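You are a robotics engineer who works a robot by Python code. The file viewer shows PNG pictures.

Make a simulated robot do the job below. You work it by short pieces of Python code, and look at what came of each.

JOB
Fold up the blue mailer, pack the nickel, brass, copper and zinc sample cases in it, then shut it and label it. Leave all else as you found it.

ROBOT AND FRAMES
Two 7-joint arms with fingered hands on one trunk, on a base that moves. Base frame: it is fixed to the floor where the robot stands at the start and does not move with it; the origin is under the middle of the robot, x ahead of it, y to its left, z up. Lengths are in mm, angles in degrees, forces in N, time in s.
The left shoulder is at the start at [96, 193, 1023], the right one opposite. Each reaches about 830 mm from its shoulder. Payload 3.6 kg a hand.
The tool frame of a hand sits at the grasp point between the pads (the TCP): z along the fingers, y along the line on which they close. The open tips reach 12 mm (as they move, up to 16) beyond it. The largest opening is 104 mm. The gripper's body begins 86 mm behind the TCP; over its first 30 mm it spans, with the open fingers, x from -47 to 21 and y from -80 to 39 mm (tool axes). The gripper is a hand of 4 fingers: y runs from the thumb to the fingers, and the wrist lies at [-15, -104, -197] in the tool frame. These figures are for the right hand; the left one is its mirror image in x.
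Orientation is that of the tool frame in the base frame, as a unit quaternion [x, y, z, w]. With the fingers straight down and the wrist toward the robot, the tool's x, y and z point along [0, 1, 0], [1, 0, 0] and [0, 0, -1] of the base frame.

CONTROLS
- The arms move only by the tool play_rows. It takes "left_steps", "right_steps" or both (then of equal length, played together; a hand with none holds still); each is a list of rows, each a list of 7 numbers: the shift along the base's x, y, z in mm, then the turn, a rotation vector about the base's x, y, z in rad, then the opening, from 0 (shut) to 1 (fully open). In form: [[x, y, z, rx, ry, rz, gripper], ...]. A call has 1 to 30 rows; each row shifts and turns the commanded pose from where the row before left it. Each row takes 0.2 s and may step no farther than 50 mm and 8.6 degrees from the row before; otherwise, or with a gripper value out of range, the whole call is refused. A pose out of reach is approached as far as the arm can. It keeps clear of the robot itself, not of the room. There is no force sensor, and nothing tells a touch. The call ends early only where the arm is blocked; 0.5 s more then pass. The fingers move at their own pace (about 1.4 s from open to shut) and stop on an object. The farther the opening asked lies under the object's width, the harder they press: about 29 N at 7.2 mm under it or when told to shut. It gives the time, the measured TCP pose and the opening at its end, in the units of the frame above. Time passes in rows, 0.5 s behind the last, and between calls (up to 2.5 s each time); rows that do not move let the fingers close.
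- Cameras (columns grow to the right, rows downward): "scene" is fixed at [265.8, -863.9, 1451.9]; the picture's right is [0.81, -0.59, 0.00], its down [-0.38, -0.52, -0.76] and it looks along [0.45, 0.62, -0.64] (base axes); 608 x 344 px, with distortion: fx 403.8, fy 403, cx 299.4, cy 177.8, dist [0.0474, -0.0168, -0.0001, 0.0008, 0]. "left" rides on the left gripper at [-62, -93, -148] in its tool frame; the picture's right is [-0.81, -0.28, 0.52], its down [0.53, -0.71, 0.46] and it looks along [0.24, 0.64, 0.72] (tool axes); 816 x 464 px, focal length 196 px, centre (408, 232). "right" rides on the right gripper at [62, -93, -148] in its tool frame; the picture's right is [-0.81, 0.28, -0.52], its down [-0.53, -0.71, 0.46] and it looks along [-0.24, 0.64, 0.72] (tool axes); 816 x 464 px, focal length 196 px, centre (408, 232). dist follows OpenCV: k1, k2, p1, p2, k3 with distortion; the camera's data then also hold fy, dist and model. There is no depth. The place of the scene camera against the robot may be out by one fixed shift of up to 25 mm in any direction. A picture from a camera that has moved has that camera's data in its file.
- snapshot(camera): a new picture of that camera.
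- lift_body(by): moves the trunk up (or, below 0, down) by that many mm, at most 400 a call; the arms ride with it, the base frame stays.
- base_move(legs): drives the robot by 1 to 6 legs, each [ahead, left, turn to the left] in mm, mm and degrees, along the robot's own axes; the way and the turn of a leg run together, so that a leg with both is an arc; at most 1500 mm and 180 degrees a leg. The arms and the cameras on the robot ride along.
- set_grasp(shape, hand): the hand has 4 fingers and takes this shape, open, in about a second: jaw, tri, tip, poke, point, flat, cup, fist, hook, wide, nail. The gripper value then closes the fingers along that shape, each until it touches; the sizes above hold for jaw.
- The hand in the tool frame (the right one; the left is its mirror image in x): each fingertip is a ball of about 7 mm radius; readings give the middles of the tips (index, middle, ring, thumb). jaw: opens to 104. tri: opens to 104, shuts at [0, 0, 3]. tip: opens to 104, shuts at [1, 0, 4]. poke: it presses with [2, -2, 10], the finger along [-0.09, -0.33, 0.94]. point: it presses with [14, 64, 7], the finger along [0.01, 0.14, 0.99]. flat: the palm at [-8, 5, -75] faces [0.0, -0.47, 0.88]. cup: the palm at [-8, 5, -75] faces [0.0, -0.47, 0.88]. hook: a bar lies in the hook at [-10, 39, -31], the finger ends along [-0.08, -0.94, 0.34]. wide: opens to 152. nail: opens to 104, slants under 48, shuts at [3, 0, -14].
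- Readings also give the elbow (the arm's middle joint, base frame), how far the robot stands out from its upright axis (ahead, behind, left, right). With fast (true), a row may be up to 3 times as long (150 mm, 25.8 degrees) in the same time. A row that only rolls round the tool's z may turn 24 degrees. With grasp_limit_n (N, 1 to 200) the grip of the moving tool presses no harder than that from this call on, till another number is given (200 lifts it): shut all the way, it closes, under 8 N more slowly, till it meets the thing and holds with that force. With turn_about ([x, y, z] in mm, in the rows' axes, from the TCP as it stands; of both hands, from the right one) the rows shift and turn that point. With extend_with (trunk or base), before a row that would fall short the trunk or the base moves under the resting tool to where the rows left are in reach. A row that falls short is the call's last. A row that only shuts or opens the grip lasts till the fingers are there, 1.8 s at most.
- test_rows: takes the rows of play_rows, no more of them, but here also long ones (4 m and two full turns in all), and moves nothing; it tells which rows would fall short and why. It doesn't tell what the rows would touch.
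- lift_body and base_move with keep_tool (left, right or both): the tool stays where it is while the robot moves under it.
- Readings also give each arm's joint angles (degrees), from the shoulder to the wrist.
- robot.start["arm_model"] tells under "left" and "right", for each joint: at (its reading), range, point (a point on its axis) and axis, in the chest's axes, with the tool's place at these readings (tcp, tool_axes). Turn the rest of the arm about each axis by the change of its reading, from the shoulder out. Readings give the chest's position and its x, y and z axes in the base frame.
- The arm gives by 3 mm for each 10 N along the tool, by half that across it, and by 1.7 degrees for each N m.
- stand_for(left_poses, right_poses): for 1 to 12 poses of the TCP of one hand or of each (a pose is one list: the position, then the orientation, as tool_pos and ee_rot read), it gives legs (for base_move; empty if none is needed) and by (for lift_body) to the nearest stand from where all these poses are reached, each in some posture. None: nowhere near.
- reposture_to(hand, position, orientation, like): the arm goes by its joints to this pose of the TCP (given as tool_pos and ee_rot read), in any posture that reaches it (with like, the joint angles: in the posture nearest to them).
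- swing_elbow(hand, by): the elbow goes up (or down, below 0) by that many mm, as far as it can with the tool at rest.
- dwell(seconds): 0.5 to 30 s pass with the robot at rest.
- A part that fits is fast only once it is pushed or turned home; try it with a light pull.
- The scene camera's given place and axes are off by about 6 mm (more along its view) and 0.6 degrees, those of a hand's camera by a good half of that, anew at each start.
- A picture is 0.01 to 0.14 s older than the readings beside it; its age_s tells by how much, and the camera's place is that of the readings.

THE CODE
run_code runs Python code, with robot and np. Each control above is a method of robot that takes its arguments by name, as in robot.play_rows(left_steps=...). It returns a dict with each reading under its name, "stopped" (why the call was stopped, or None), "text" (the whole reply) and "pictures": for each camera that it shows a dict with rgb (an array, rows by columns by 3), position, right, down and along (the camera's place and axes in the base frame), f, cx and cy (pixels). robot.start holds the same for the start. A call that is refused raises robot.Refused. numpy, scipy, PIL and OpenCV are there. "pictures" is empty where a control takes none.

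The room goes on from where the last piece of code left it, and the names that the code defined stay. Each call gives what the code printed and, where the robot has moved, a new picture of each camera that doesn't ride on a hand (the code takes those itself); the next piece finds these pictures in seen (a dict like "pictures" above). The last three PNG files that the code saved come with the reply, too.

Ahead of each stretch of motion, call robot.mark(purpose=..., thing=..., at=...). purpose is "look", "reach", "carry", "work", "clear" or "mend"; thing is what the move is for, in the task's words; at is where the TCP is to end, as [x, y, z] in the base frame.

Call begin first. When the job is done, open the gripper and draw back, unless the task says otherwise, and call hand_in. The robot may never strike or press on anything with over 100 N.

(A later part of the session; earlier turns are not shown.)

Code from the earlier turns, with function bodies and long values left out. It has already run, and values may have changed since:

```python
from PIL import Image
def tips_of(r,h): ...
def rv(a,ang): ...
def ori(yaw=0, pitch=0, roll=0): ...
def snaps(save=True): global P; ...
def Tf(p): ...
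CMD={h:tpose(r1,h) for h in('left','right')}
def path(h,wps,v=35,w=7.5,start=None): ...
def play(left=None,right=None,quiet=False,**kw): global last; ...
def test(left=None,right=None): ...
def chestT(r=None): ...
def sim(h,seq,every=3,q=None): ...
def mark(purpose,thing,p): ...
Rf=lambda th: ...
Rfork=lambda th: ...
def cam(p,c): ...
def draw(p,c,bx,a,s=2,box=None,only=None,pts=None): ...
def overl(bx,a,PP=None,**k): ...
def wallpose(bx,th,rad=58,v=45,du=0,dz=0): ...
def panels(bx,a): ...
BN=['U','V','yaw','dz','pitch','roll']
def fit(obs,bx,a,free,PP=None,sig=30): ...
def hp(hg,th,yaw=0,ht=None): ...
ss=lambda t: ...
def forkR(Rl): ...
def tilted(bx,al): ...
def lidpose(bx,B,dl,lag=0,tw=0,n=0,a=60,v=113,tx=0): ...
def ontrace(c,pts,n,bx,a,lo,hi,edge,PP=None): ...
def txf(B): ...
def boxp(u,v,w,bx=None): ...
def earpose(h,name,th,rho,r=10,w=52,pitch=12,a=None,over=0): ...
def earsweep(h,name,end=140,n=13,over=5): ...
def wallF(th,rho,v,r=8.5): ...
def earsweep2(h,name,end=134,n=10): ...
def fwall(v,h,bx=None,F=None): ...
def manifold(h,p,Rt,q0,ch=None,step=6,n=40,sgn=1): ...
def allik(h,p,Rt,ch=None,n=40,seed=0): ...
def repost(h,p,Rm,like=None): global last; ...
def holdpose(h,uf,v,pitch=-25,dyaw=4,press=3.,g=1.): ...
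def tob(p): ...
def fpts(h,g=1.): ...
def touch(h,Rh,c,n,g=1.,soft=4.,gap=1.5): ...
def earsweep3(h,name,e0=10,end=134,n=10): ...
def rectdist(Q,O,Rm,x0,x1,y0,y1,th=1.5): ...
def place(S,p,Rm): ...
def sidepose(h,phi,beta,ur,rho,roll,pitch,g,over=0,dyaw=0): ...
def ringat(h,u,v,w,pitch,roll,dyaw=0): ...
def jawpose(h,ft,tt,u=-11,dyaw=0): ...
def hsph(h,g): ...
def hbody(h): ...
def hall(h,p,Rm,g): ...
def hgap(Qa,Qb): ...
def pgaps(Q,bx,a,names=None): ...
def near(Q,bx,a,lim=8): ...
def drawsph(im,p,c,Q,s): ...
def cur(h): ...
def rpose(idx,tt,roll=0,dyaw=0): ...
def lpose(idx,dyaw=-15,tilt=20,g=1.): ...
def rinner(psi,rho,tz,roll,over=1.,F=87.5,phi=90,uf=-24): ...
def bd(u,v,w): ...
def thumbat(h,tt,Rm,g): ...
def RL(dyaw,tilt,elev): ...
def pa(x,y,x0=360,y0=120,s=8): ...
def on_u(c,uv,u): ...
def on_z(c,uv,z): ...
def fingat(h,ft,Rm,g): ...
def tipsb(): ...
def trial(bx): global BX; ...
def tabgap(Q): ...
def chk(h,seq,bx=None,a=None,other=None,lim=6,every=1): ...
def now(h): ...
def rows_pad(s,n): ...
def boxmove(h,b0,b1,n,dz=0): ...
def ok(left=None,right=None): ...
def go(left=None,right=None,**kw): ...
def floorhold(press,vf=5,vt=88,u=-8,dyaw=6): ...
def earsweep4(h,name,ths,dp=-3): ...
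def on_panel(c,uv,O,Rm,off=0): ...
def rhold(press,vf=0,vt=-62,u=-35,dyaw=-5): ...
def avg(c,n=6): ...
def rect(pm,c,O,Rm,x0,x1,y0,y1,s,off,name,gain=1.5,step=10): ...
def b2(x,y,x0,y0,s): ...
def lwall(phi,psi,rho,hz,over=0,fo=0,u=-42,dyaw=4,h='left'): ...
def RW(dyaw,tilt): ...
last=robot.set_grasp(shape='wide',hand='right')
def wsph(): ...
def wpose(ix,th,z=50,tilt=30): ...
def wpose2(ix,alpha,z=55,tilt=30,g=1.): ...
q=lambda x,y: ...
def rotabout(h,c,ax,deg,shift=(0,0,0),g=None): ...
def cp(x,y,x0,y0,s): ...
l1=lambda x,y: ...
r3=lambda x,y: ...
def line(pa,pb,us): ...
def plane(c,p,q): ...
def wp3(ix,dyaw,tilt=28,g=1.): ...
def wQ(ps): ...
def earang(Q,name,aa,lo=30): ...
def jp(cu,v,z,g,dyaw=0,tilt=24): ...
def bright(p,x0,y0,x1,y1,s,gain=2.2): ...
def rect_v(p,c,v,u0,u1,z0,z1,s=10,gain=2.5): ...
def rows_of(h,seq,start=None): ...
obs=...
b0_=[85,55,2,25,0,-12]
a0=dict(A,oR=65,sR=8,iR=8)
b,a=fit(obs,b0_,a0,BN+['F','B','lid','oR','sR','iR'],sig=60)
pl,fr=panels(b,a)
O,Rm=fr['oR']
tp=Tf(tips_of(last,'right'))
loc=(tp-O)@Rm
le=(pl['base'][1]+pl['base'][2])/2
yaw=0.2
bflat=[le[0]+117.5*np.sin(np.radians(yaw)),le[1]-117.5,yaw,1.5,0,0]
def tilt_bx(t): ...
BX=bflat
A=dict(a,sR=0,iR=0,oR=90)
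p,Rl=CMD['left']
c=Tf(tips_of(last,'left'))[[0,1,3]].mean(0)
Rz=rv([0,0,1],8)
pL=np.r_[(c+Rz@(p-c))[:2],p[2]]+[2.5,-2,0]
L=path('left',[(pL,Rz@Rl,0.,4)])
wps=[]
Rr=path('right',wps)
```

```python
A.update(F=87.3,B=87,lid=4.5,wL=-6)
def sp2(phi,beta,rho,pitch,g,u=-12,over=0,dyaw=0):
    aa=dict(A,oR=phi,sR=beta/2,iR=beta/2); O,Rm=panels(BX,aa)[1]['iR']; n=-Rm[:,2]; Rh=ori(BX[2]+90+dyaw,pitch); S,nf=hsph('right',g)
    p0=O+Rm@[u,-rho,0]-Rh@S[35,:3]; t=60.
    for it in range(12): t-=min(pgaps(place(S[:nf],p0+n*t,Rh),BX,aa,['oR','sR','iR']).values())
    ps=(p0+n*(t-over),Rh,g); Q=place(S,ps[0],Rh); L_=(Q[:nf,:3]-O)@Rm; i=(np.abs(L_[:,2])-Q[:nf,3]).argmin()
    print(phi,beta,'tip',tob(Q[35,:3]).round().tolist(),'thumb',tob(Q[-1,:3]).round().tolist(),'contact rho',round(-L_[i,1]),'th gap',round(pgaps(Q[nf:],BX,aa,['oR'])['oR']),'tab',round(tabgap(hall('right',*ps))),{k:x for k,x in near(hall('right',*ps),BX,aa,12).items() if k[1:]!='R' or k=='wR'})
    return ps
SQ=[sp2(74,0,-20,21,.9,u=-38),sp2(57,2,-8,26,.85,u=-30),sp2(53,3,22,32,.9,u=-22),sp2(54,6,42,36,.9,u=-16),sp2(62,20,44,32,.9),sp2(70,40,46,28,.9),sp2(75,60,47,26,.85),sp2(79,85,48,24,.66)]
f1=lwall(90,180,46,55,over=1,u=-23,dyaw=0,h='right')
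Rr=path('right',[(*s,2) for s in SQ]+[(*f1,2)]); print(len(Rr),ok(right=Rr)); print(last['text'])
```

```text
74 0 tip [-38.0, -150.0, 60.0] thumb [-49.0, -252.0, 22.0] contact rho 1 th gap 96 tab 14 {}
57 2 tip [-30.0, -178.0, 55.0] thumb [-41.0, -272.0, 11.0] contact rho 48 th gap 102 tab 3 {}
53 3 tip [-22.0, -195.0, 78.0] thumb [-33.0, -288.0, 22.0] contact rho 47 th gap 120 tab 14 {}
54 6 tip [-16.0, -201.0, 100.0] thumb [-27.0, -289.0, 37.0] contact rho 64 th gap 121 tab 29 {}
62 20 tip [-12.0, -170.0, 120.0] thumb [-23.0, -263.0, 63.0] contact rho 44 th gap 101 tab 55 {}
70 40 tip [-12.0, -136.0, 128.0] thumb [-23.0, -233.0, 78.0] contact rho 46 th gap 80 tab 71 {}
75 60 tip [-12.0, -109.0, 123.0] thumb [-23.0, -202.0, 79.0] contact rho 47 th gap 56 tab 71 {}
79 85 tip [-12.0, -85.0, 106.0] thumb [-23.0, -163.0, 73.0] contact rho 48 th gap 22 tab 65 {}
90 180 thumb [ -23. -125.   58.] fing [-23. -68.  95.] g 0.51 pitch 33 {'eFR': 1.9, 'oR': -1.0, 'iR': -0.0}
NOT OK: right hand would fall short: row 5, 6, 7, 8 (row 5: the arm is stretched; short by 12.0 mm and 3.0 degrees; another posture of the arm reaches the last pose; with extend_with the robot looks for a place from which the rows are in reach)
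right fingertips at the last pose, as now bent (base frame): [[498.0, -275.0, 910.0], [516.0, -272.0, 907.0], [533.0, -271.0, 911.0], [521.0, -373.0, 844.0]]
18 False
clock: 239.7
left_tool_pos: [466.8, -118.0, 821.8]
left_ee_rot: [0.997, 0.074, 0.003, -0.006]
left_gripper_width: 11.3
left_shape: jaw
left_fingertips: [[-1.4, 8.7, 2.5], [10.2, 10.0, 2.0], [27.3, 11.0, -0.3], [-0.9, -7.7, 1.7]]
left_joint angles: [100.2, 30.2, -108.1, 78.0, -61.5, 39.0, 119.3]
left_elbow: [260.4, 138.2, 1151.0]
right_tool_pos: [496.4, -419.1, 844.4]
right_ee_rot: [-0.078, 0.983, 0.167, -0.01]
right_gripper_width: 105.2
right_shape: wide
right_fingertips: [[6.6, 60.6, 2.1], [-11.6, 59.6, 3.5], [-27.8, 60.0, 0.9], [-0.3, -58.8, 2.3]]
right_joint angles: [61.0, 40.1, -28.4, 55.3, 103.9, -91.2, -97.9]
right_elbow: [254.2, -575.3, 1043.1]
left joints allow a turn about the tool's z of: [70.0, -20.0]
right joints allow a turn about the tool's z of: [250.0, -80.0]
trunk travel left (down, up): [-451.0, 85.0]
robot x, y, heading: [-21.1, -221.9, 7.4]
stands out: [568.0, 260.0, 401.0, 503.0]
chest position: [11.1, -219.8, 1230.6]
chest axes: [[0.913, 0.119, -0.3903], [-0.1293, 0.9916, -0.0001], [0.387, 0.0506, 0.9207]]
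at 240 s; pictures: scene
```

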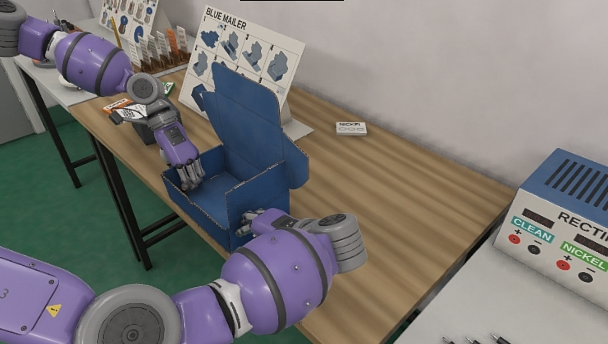

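```python
SQ=[sp2(74,0,-17,21,.85,u=-40,dyaw=-8),sp2(58,2,2,26,.8,u=-36,dyaw=-15),sp2(54,5,40,35,.85,u=-28,dyaw=-18),sp2(62,20,44,32,.9,u=-22,dyaw=-15),sp2(70,40,46,28,.9,u=-16,dyaw=-10),sp2(75,60,47,26,.85,dyaw=-6),sp2(79,85,48,24,.66,dyaw=-3)]
f1=lwall(90,178,44,56,over=1,u=-23,dyaw=0,h='right')
Rr=path('right',[(*s,2) for s in SQ]+[(*f1,2)]); print(len(Rr),ok(right=Rr),[round(tabgap(hall('right',*s))) for s in Rr])
```

```text
74 0 tip [-40.0, -154.0, 62.0] thumb [-64.0, -248.0, 26.0] contact rho 4 th gap 94 tab 18 {}
58 2 tip [-36.0, -186.0, 63.0] thumb [-70.0, -269.0, 21.0] contact rho 51 th gap 102 tab 13 {}
54 5 tip [-28.0, -205.0, 94.0] thumb [-65.0, -283.0, 36.0] contact rho 59 th gap 115 tab 28 {}
62 20 tip [-22.0, -174.0, 119.0] thumb [-57.0, -261.0, 63.0] contact rho 44 th gap 99 tab 55 {}
70 40 tip [-16.0, -139.0, 129.0] thumb [-44.0, -232.0, 79.0] contact rho 47 th gap 79 tab 71 {}
75 60 tip [-12.0, -109.0, 124.0] thumb [-33.0, -201.0, 80.0] contact rho 48 th gap 55 tab 72 {}
79 85 tip [-12.0, -85.0, 106.0] thumb [-27.0, -162.0, 73.0] contact rho 48 th gap 21 tab 65 {}
90 178 thumb [ -23. -125.   59.] fing [-23. -70.  96.] g 0.49 pitch 35 {'eFR': 1.9, 'oR': -1.0, 'iR': -0.0}
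16 True [18, 18, 16, 13, 17, 28, 42, 55, 65, 71, 72, 72, 70, 65, 58, 51]
at 240 s; pictures: scene
```

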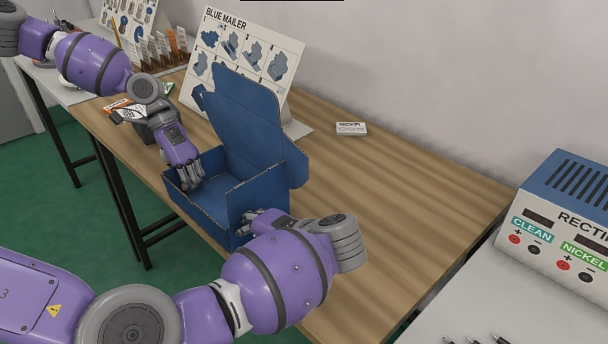

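```python
Rr=path('right',[(*s,2) for s in SQ[:6]])
mark('work','blue mailer right inner wall',Rr[-1][0])
go(right=Rr); snaps(False); A.update(oR=75,sR=30,iR=30); overl(BX,A)
```

```text
left err [ 0.5 -1.4  8.7] w 11.3 [[-38.8, 104.8, 19.6], [-27.2, 103.4, 20.2], [-10.6, 102.9, 23.2], [-38.2, 121.2, 20.6]]
  right err [ 0.1 -0.6  1. ] w 83.5 [[-29.5, -114.4, 119.2], [-12.2, -111.6, 123.7], [4.5, -112.2, 127.5], [-32.3, -188.3, 84.5]]
  t 242.6 None []
at 243 s; pictures: scene, s.png, l.png, r.png
```

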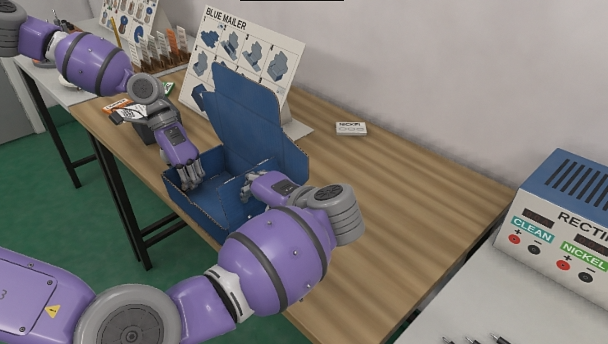

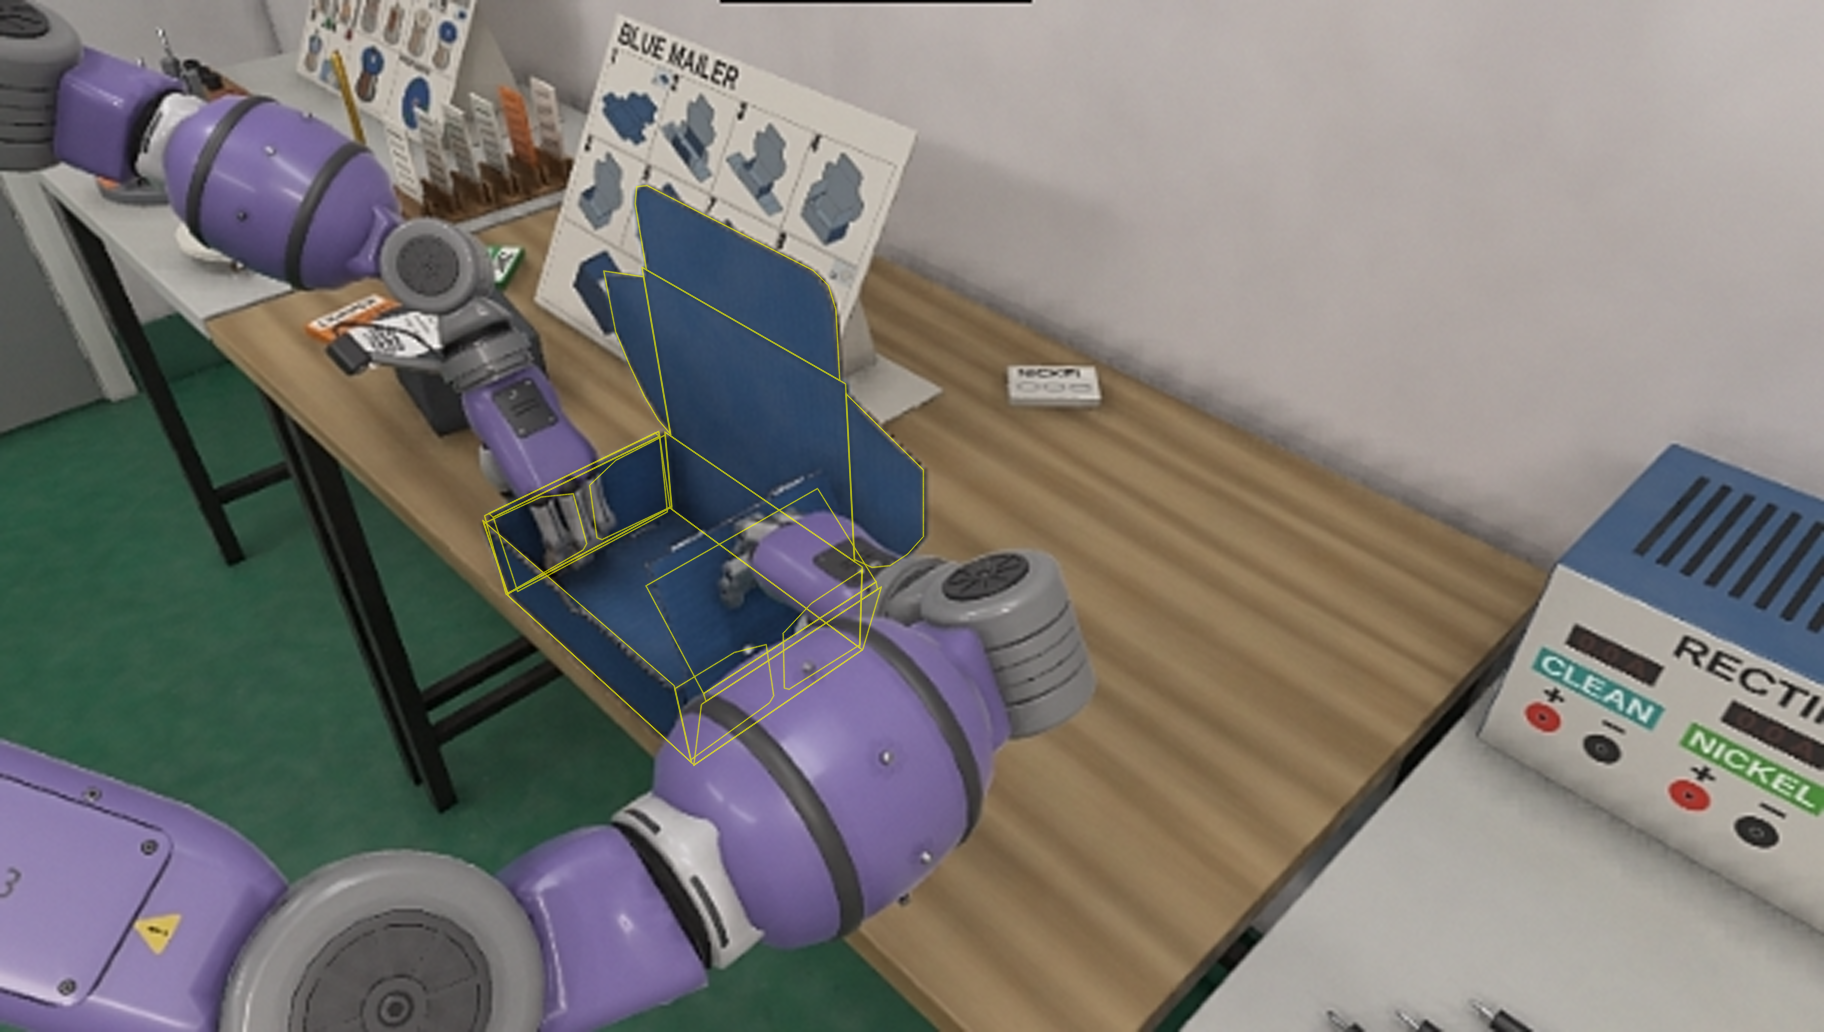

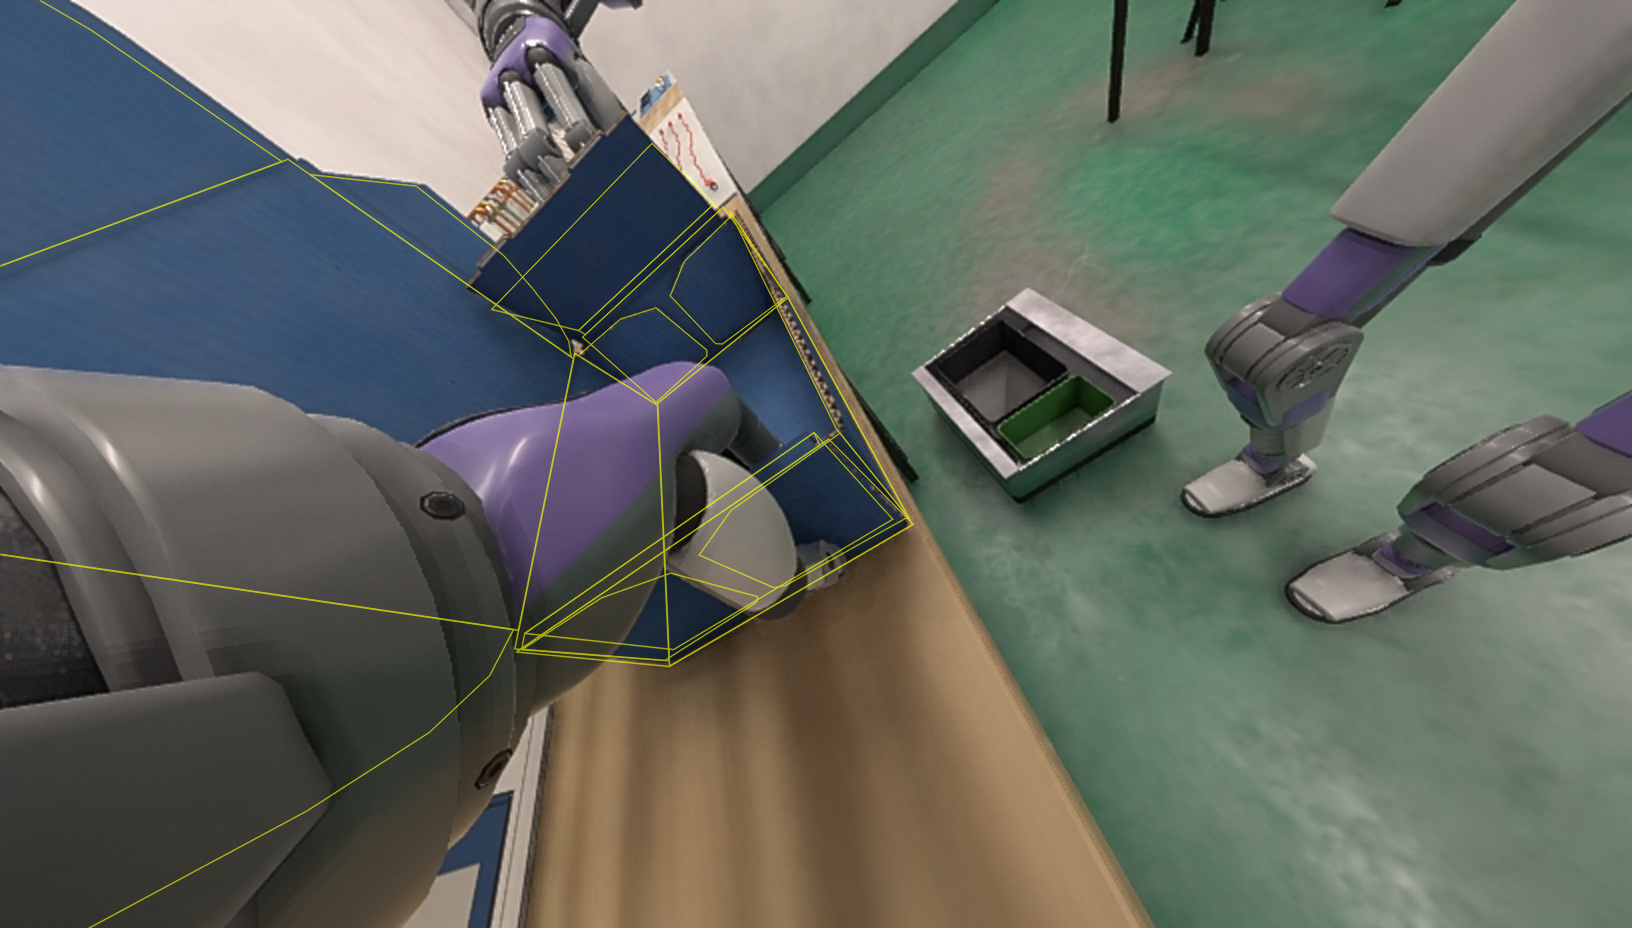

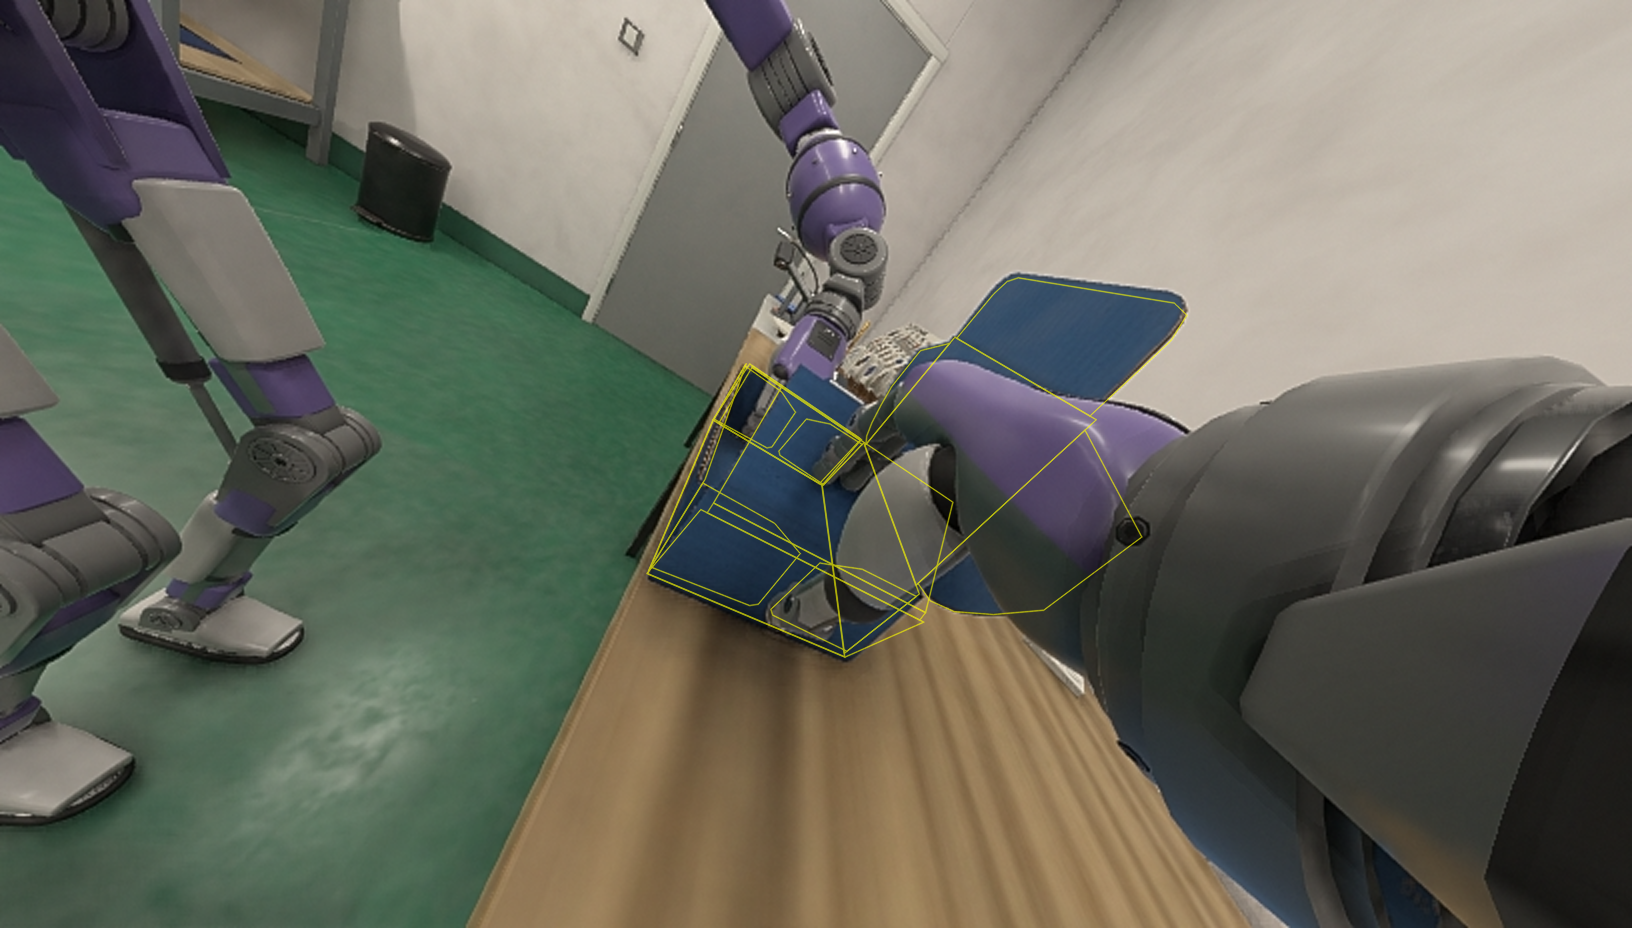

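```python
s1=sp2(88,50,42,30,.75,dyaw=-3); s2=sp2(87,72,44,33,.58,dyaw=-1)
f1=lwall(90,180,44,56,over=1,u=-23,dyaw=0,h='right')
Rr=path('right',[(*s1,2),(*s2,2),(*f1,2)])
mark('work','blue mailer right inner wall',Rr[-1][0])
go(right=Rr); snaps(False); A.update(oR=90,sR=45,iR=45); overl(BX,A)
```

```text
88 50 tip [-12.0, -92.0, 121.0] thumb [-27.0, -173.0, 75.0] contact rho 43 th gap 44 tab 68 {}
87 72 tip [-12.0, -80.0, 109.0] thumb [-24.0, -144.0, 69.0] contact rho 44 th gap 14 tab 62 {}
90 180 thumb [ -23. -125.   59.] fing [-23. -70.  95.] g 0.49 pitch 33 {'eFR': 1.9, 'oR': -1.0, 'iR': -0.0}
  left err [ 0.6 -1.5  8.6] w 11.3 [[-38.7, 104.7, 19.5], [-27.2, 103.3, 20.1], [-10.5, 102.7, 23.1], [-38.2, 121.0, 20.5]]
  right err [-0.  -1.6  3.3] w 52.5 [[-28.7, -70.7, 97.5], [-11.8, -72.0, 96.8], [4.9, -73.8, 98.9], [-22.4, -127.9, 60.9]]
  t 244.4 None []
at 244 s; pictures: scene, s.png, l.png, r.png
```

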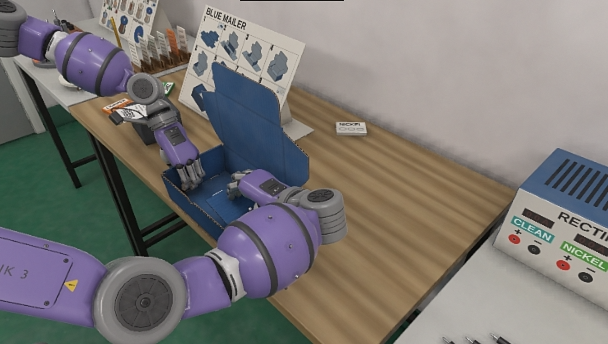

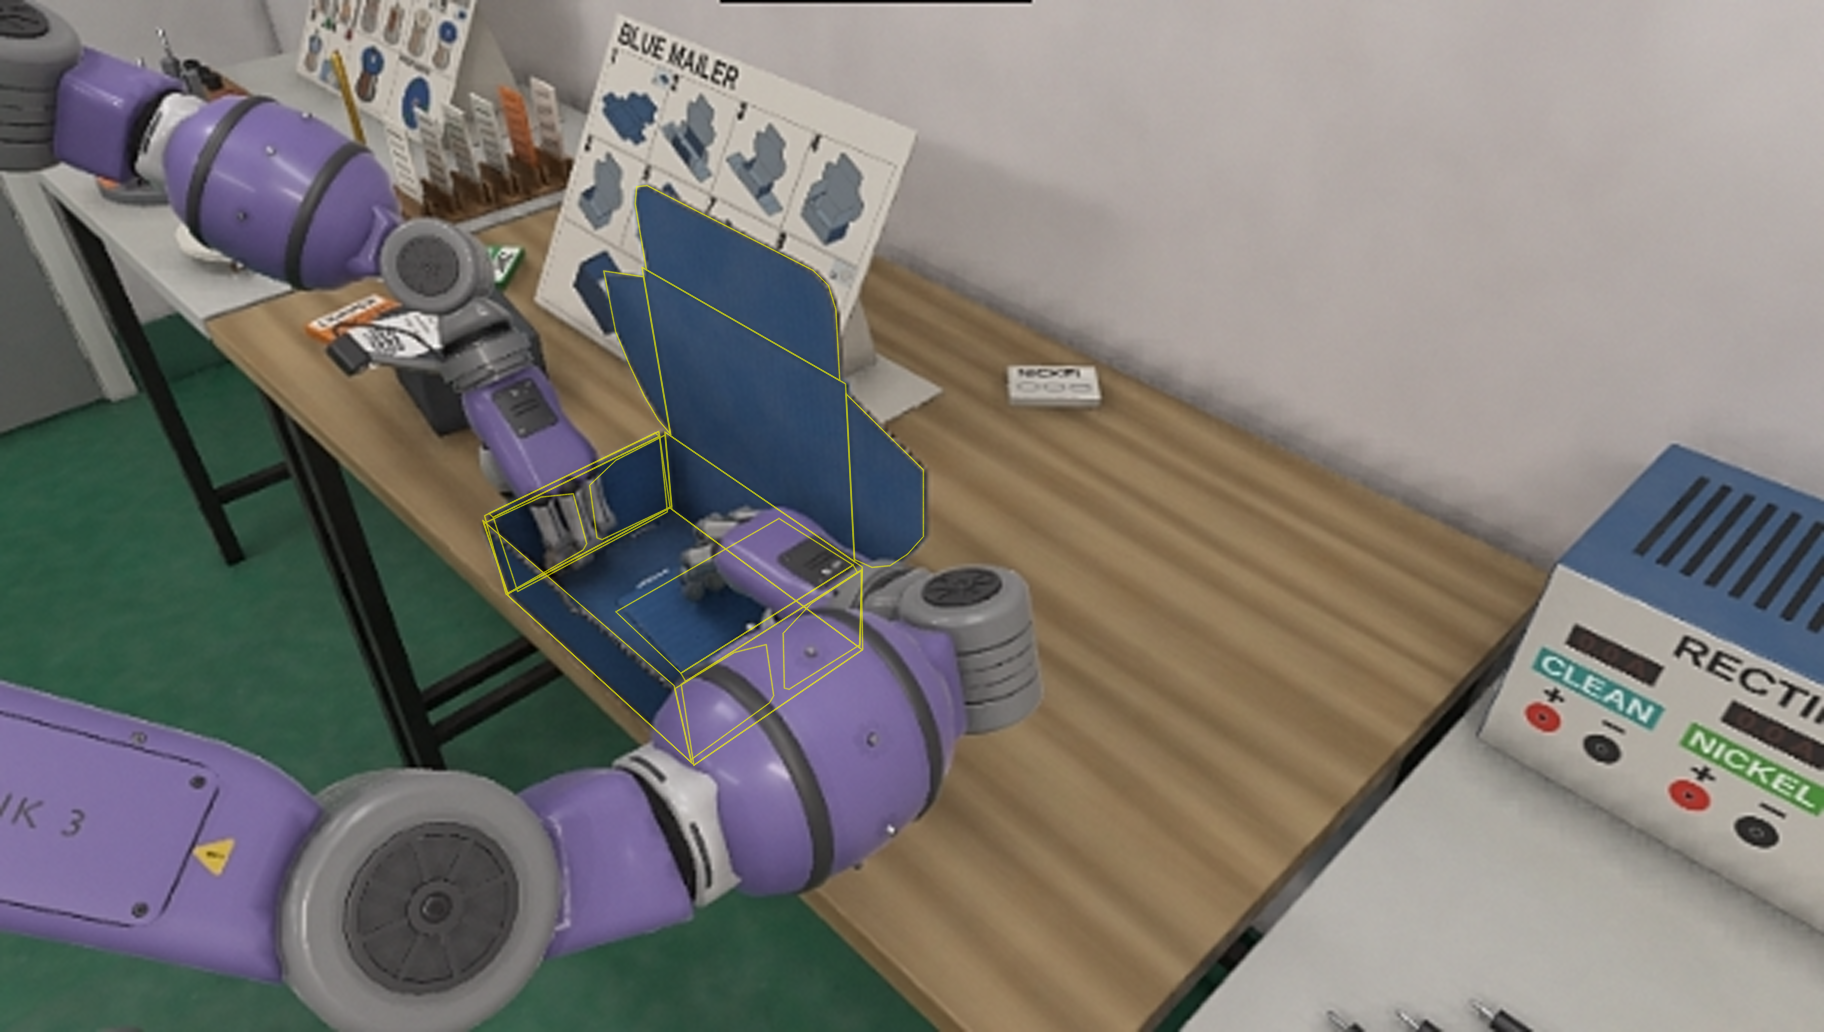

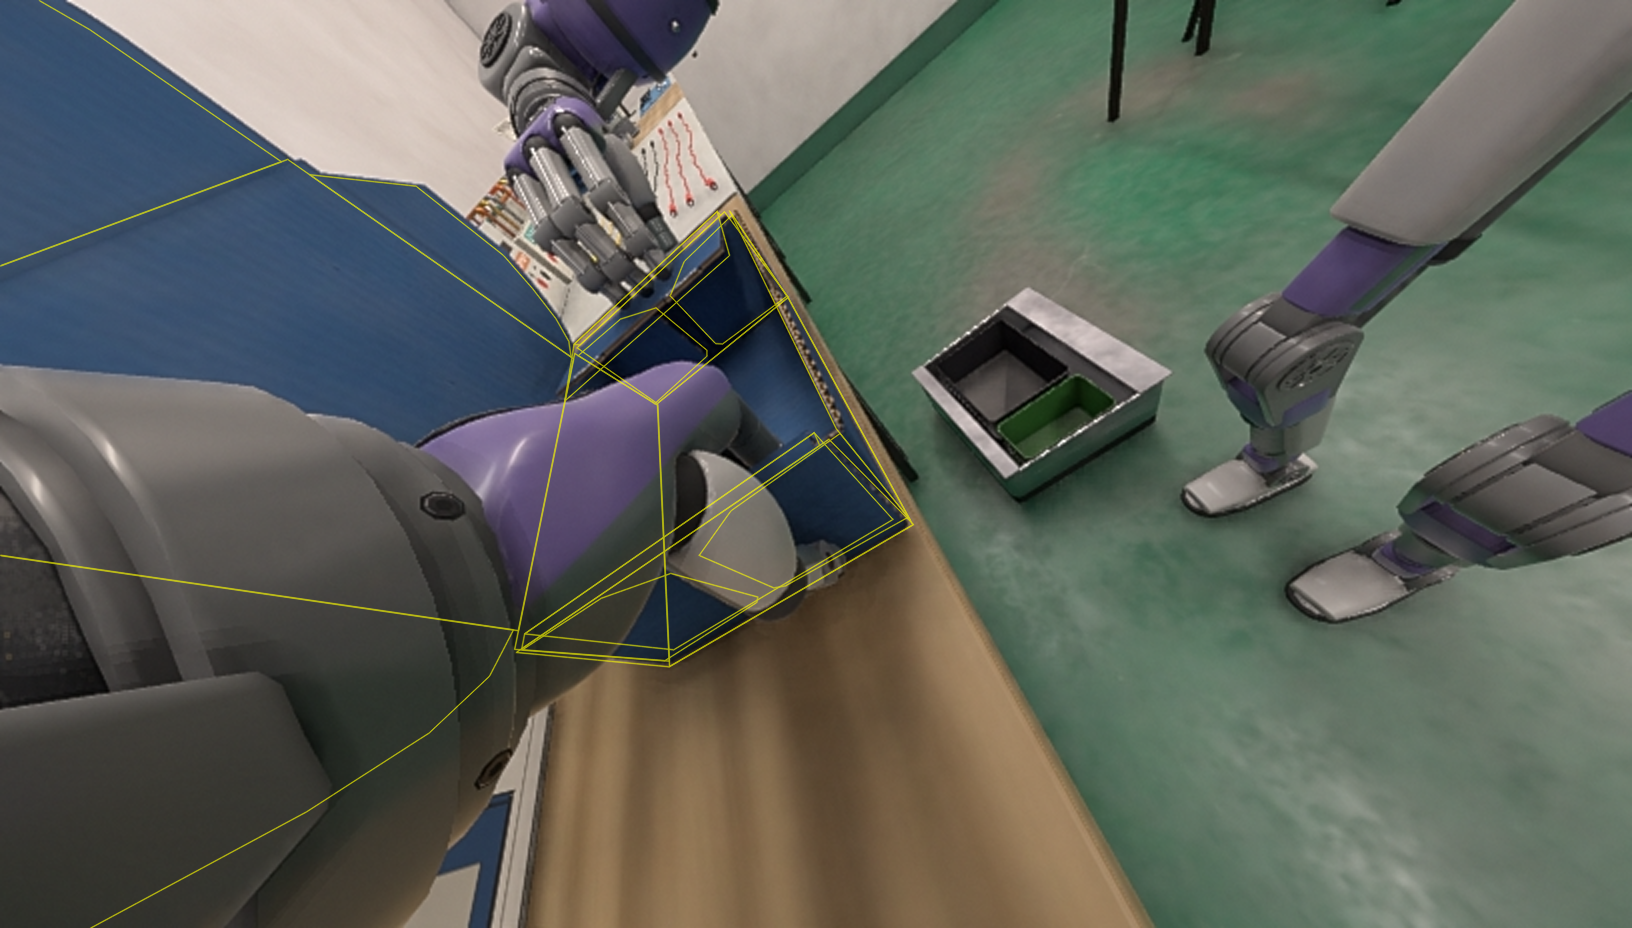

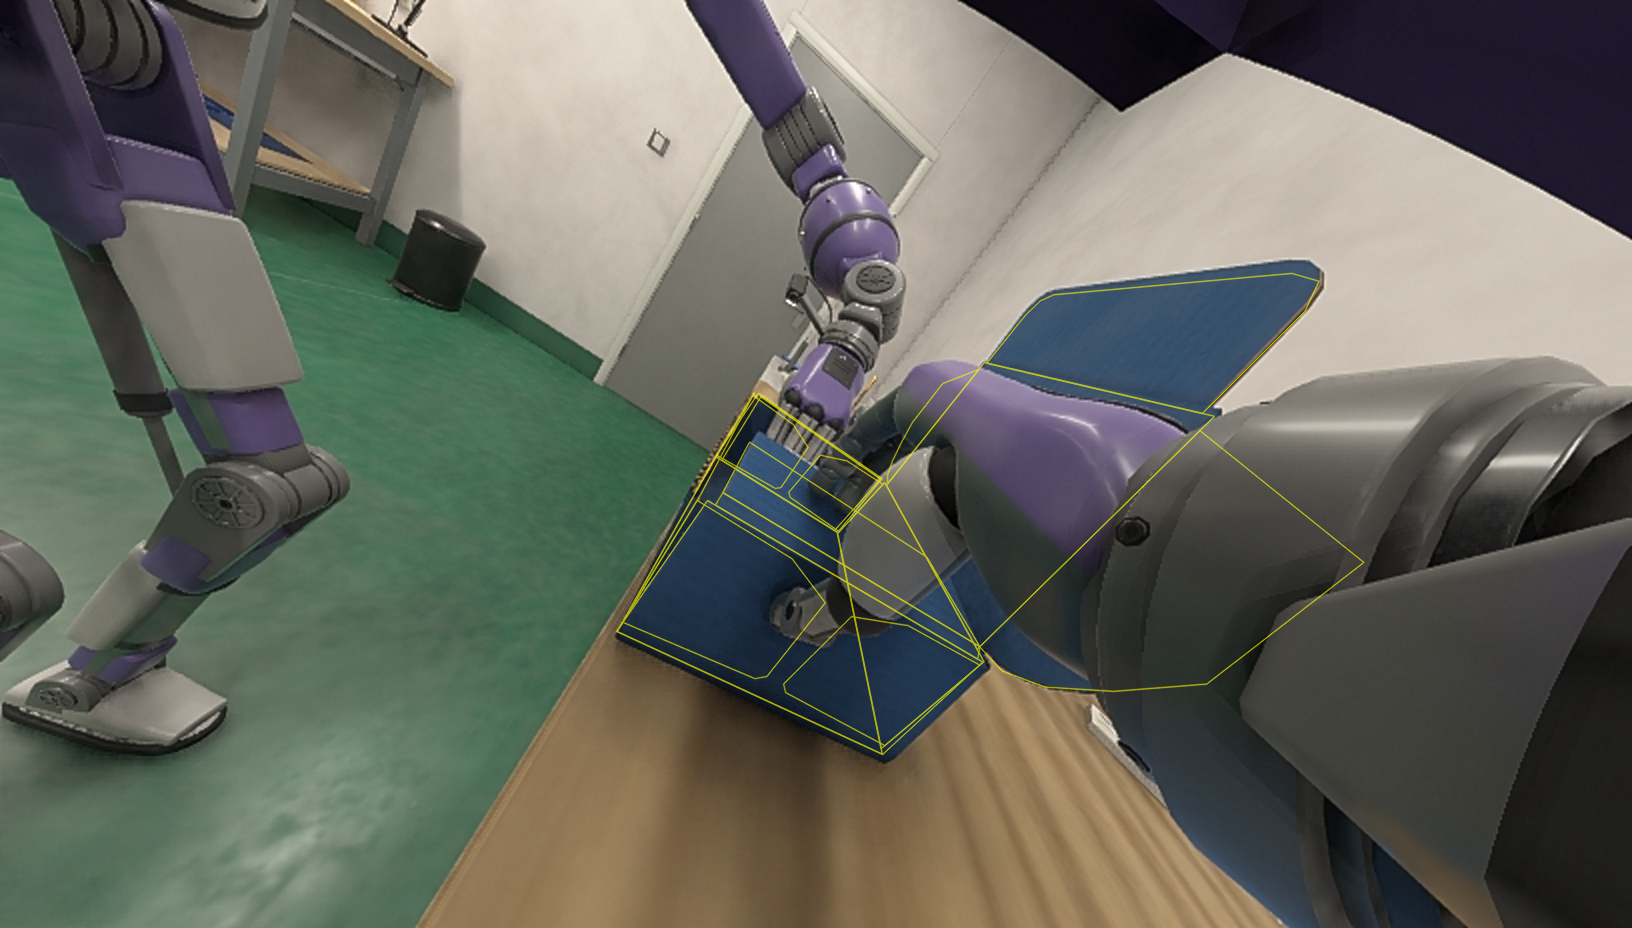

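```python
BX[1]-=1.8
w=[lwall(90,psi,rho,hz,over=1.5,u=-23,dyaw=0,h='right') for psi,rho,hz in((200,44,55),(222,43,53))]
Rr=path('right',[(*s,2) for s in w])
mark('work','blue mailer right inner wall',Rr[-1][0])
go(right=Rr); snaps(False); A.update(sR=66,iR=66); overl(BX,A)
```

```text
90 200 thumb [ -23. -124.   58.] fing [-23. -68.  78.] g 0.43 pitch 20 {'eFR': 1.4, 'oR': -1.5, 'iR': -0.0}
90 222 thumb [ -23. -124.   56.] fing [-23. -74.  62.] g 0.34 pitch 7 {'eFR': 1.4, 'oR': -1.5, 'iR': -0.0}
  left err [ 0.5 -1.4  8.6] w 11.3 [[-38.8, 106.6, 19.5], [-27.2, 105.2, 20.1], [-10.8, 103.9, 22.7], [-38.2, 123.0, 20.5]]
  right err [-0.4 -0.4  2.8] w 42.5 [[-29.1, -72.0, 64.4], [-12.7, -69.9, 64.5], [3.2, -74.7, 67.3], [-23.2, -127.2, 57.4]]
  t 245.9 None []
at 246 s; pictures: scene, s.png, l.png, r.png
```

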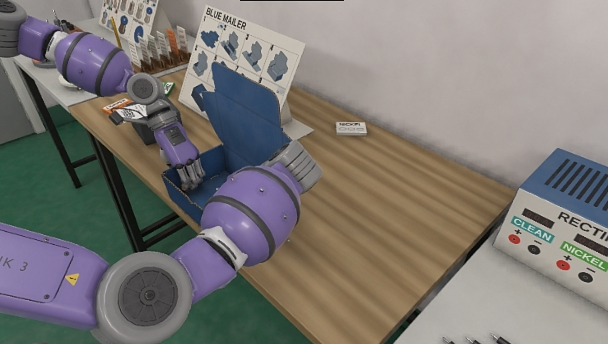

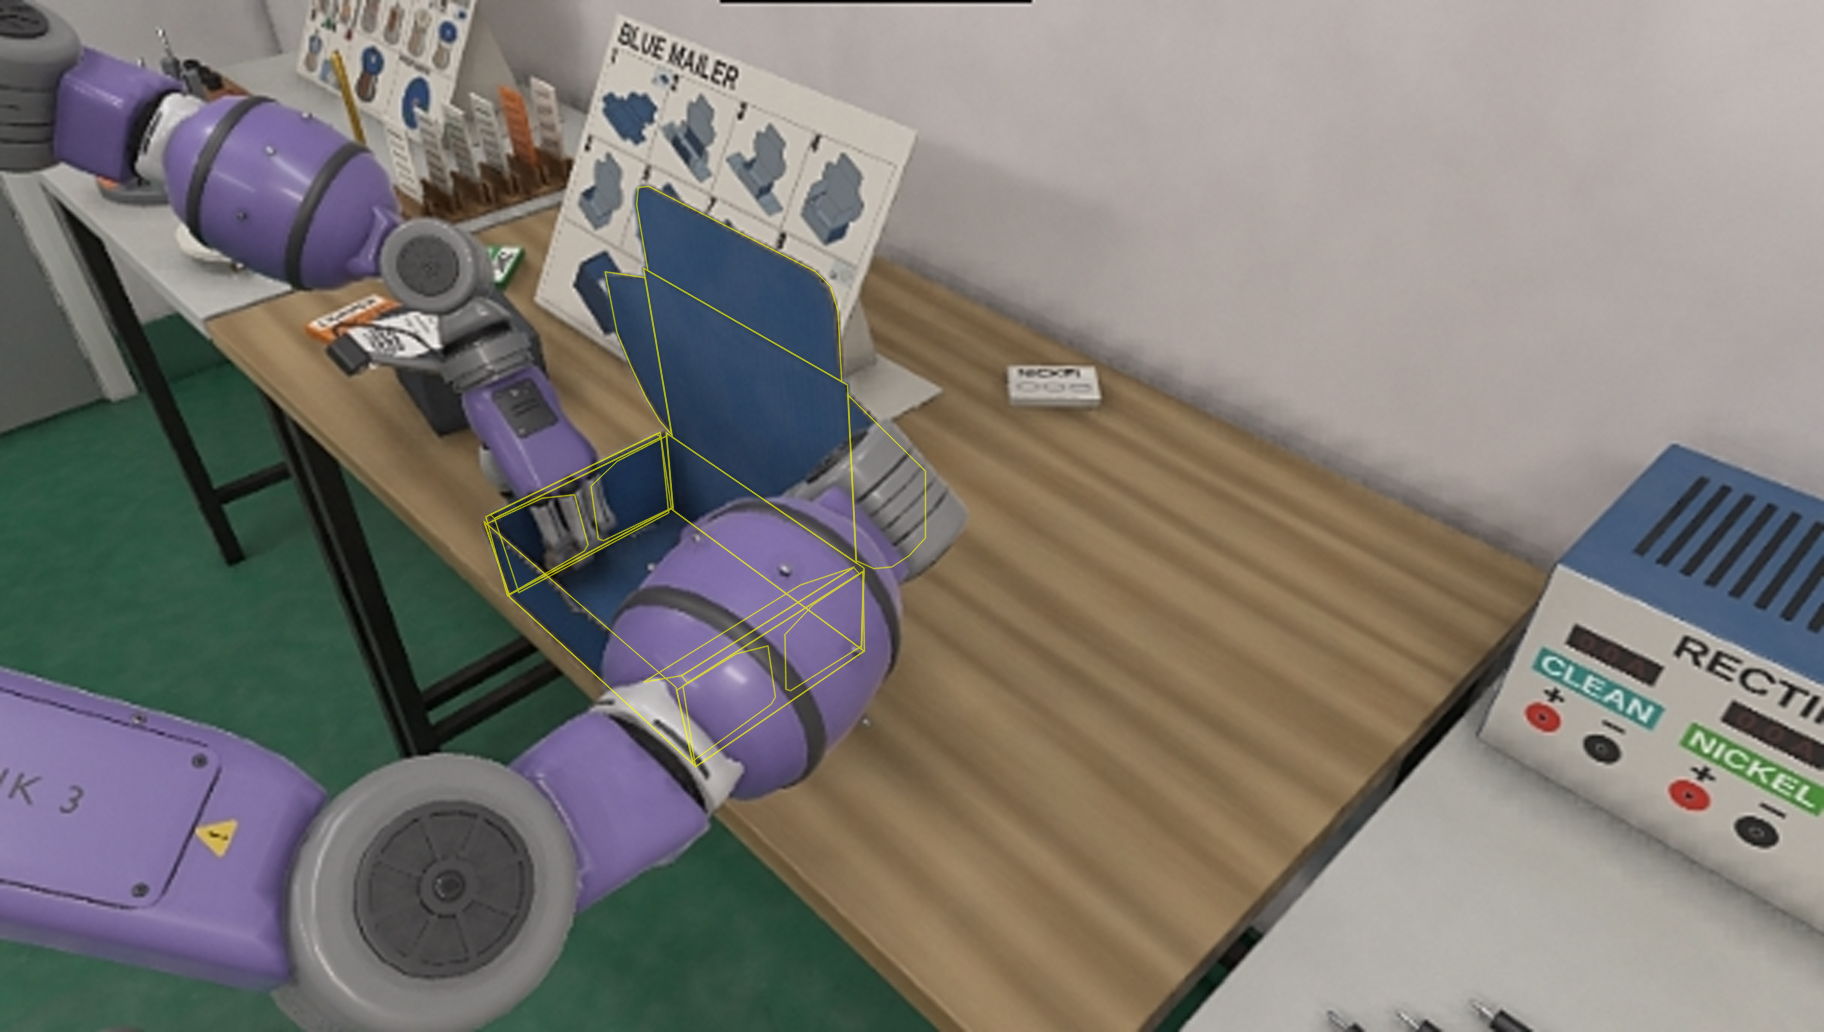

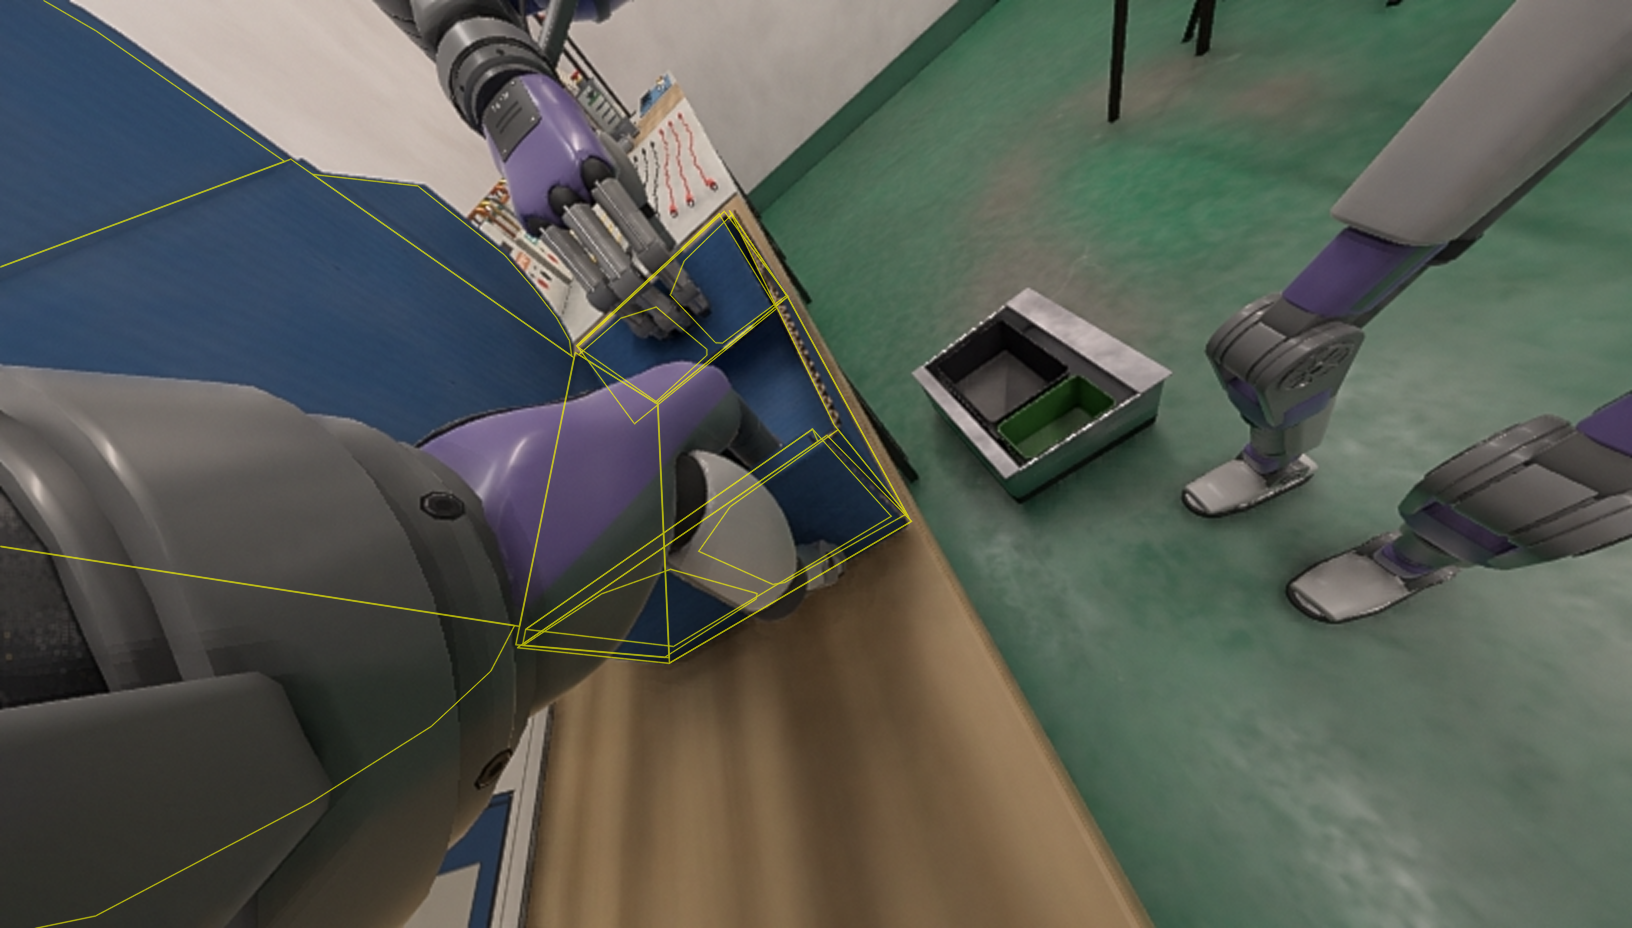

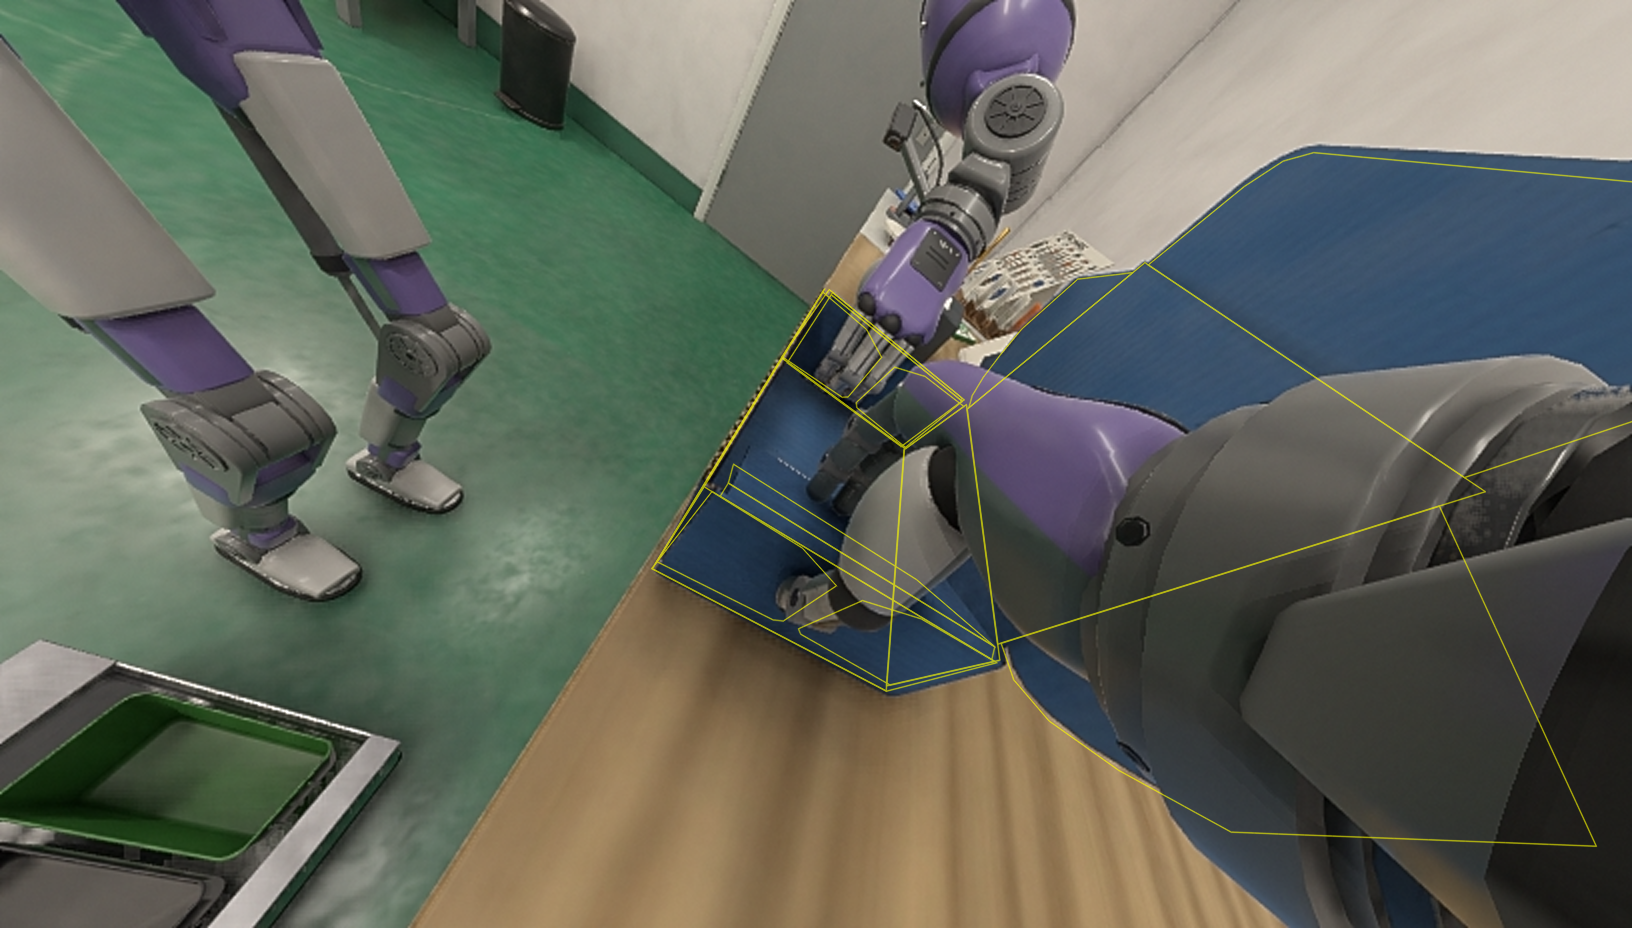

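```python
w=[lwall(90,psi,rho,hz,over=1,u=-23,dyaw=0,h='right') for psi,rho,hz in((240,47,43),(257,52,31))]
q3=jawpose('right',(102.5,27),(126,28),u=-23,dyaw=0)
Rr=path('right',[(*s,2) for s in w]+[(q3[0],q3[1],0.,2),(q3[0],q3[1],0.,4)])
mark('work','blue mailer right inner wall',Rr[-1][0])
go(right=Rr)
pl_=avg('left',8); pr_=avg('right')
Image.fromarray(bright(pl_,280,90,410,220,8,1.8)).save('c1.png'); Image.fromarray(bright(pr_,320,190,450,300,8,1.6)).save('c2.png')
```

```text
90 240 thumb [ -23. -125.   46.] fing [-23. -81.  47.] g 0.28 pitch 2 {'eFR': 1.9, 'oR': -1.0, 'iR': -0.0}
90 257 thumb [ -23. -125.   34.] fing [-23. -91.  34.] g 0.18 pitch 0 {'eFR': 1.9, 'oR': -1.0, 'sR': 1.1, 'iR': 0.0}
  left err [ 0.6 -1.5  8.5] w 11.3 [[-38.7, 106.5, 19.4], [-27.1, 105.1, 20.0], [-10.7, 103.8, 22.6], [-38.2, 122.8, 20.4]]
  right err [-0.5  0.9  2.5] w 22.3 [[-29.5, -96.6, 29.2], [-13.2, -96.4, 29.8], [3.0, -95.2, 33.5], [-23.2, -127.5, 31.4]]
  t 248.4 None []
at 249 s; pictures: scene, c1.png, c2.png
```

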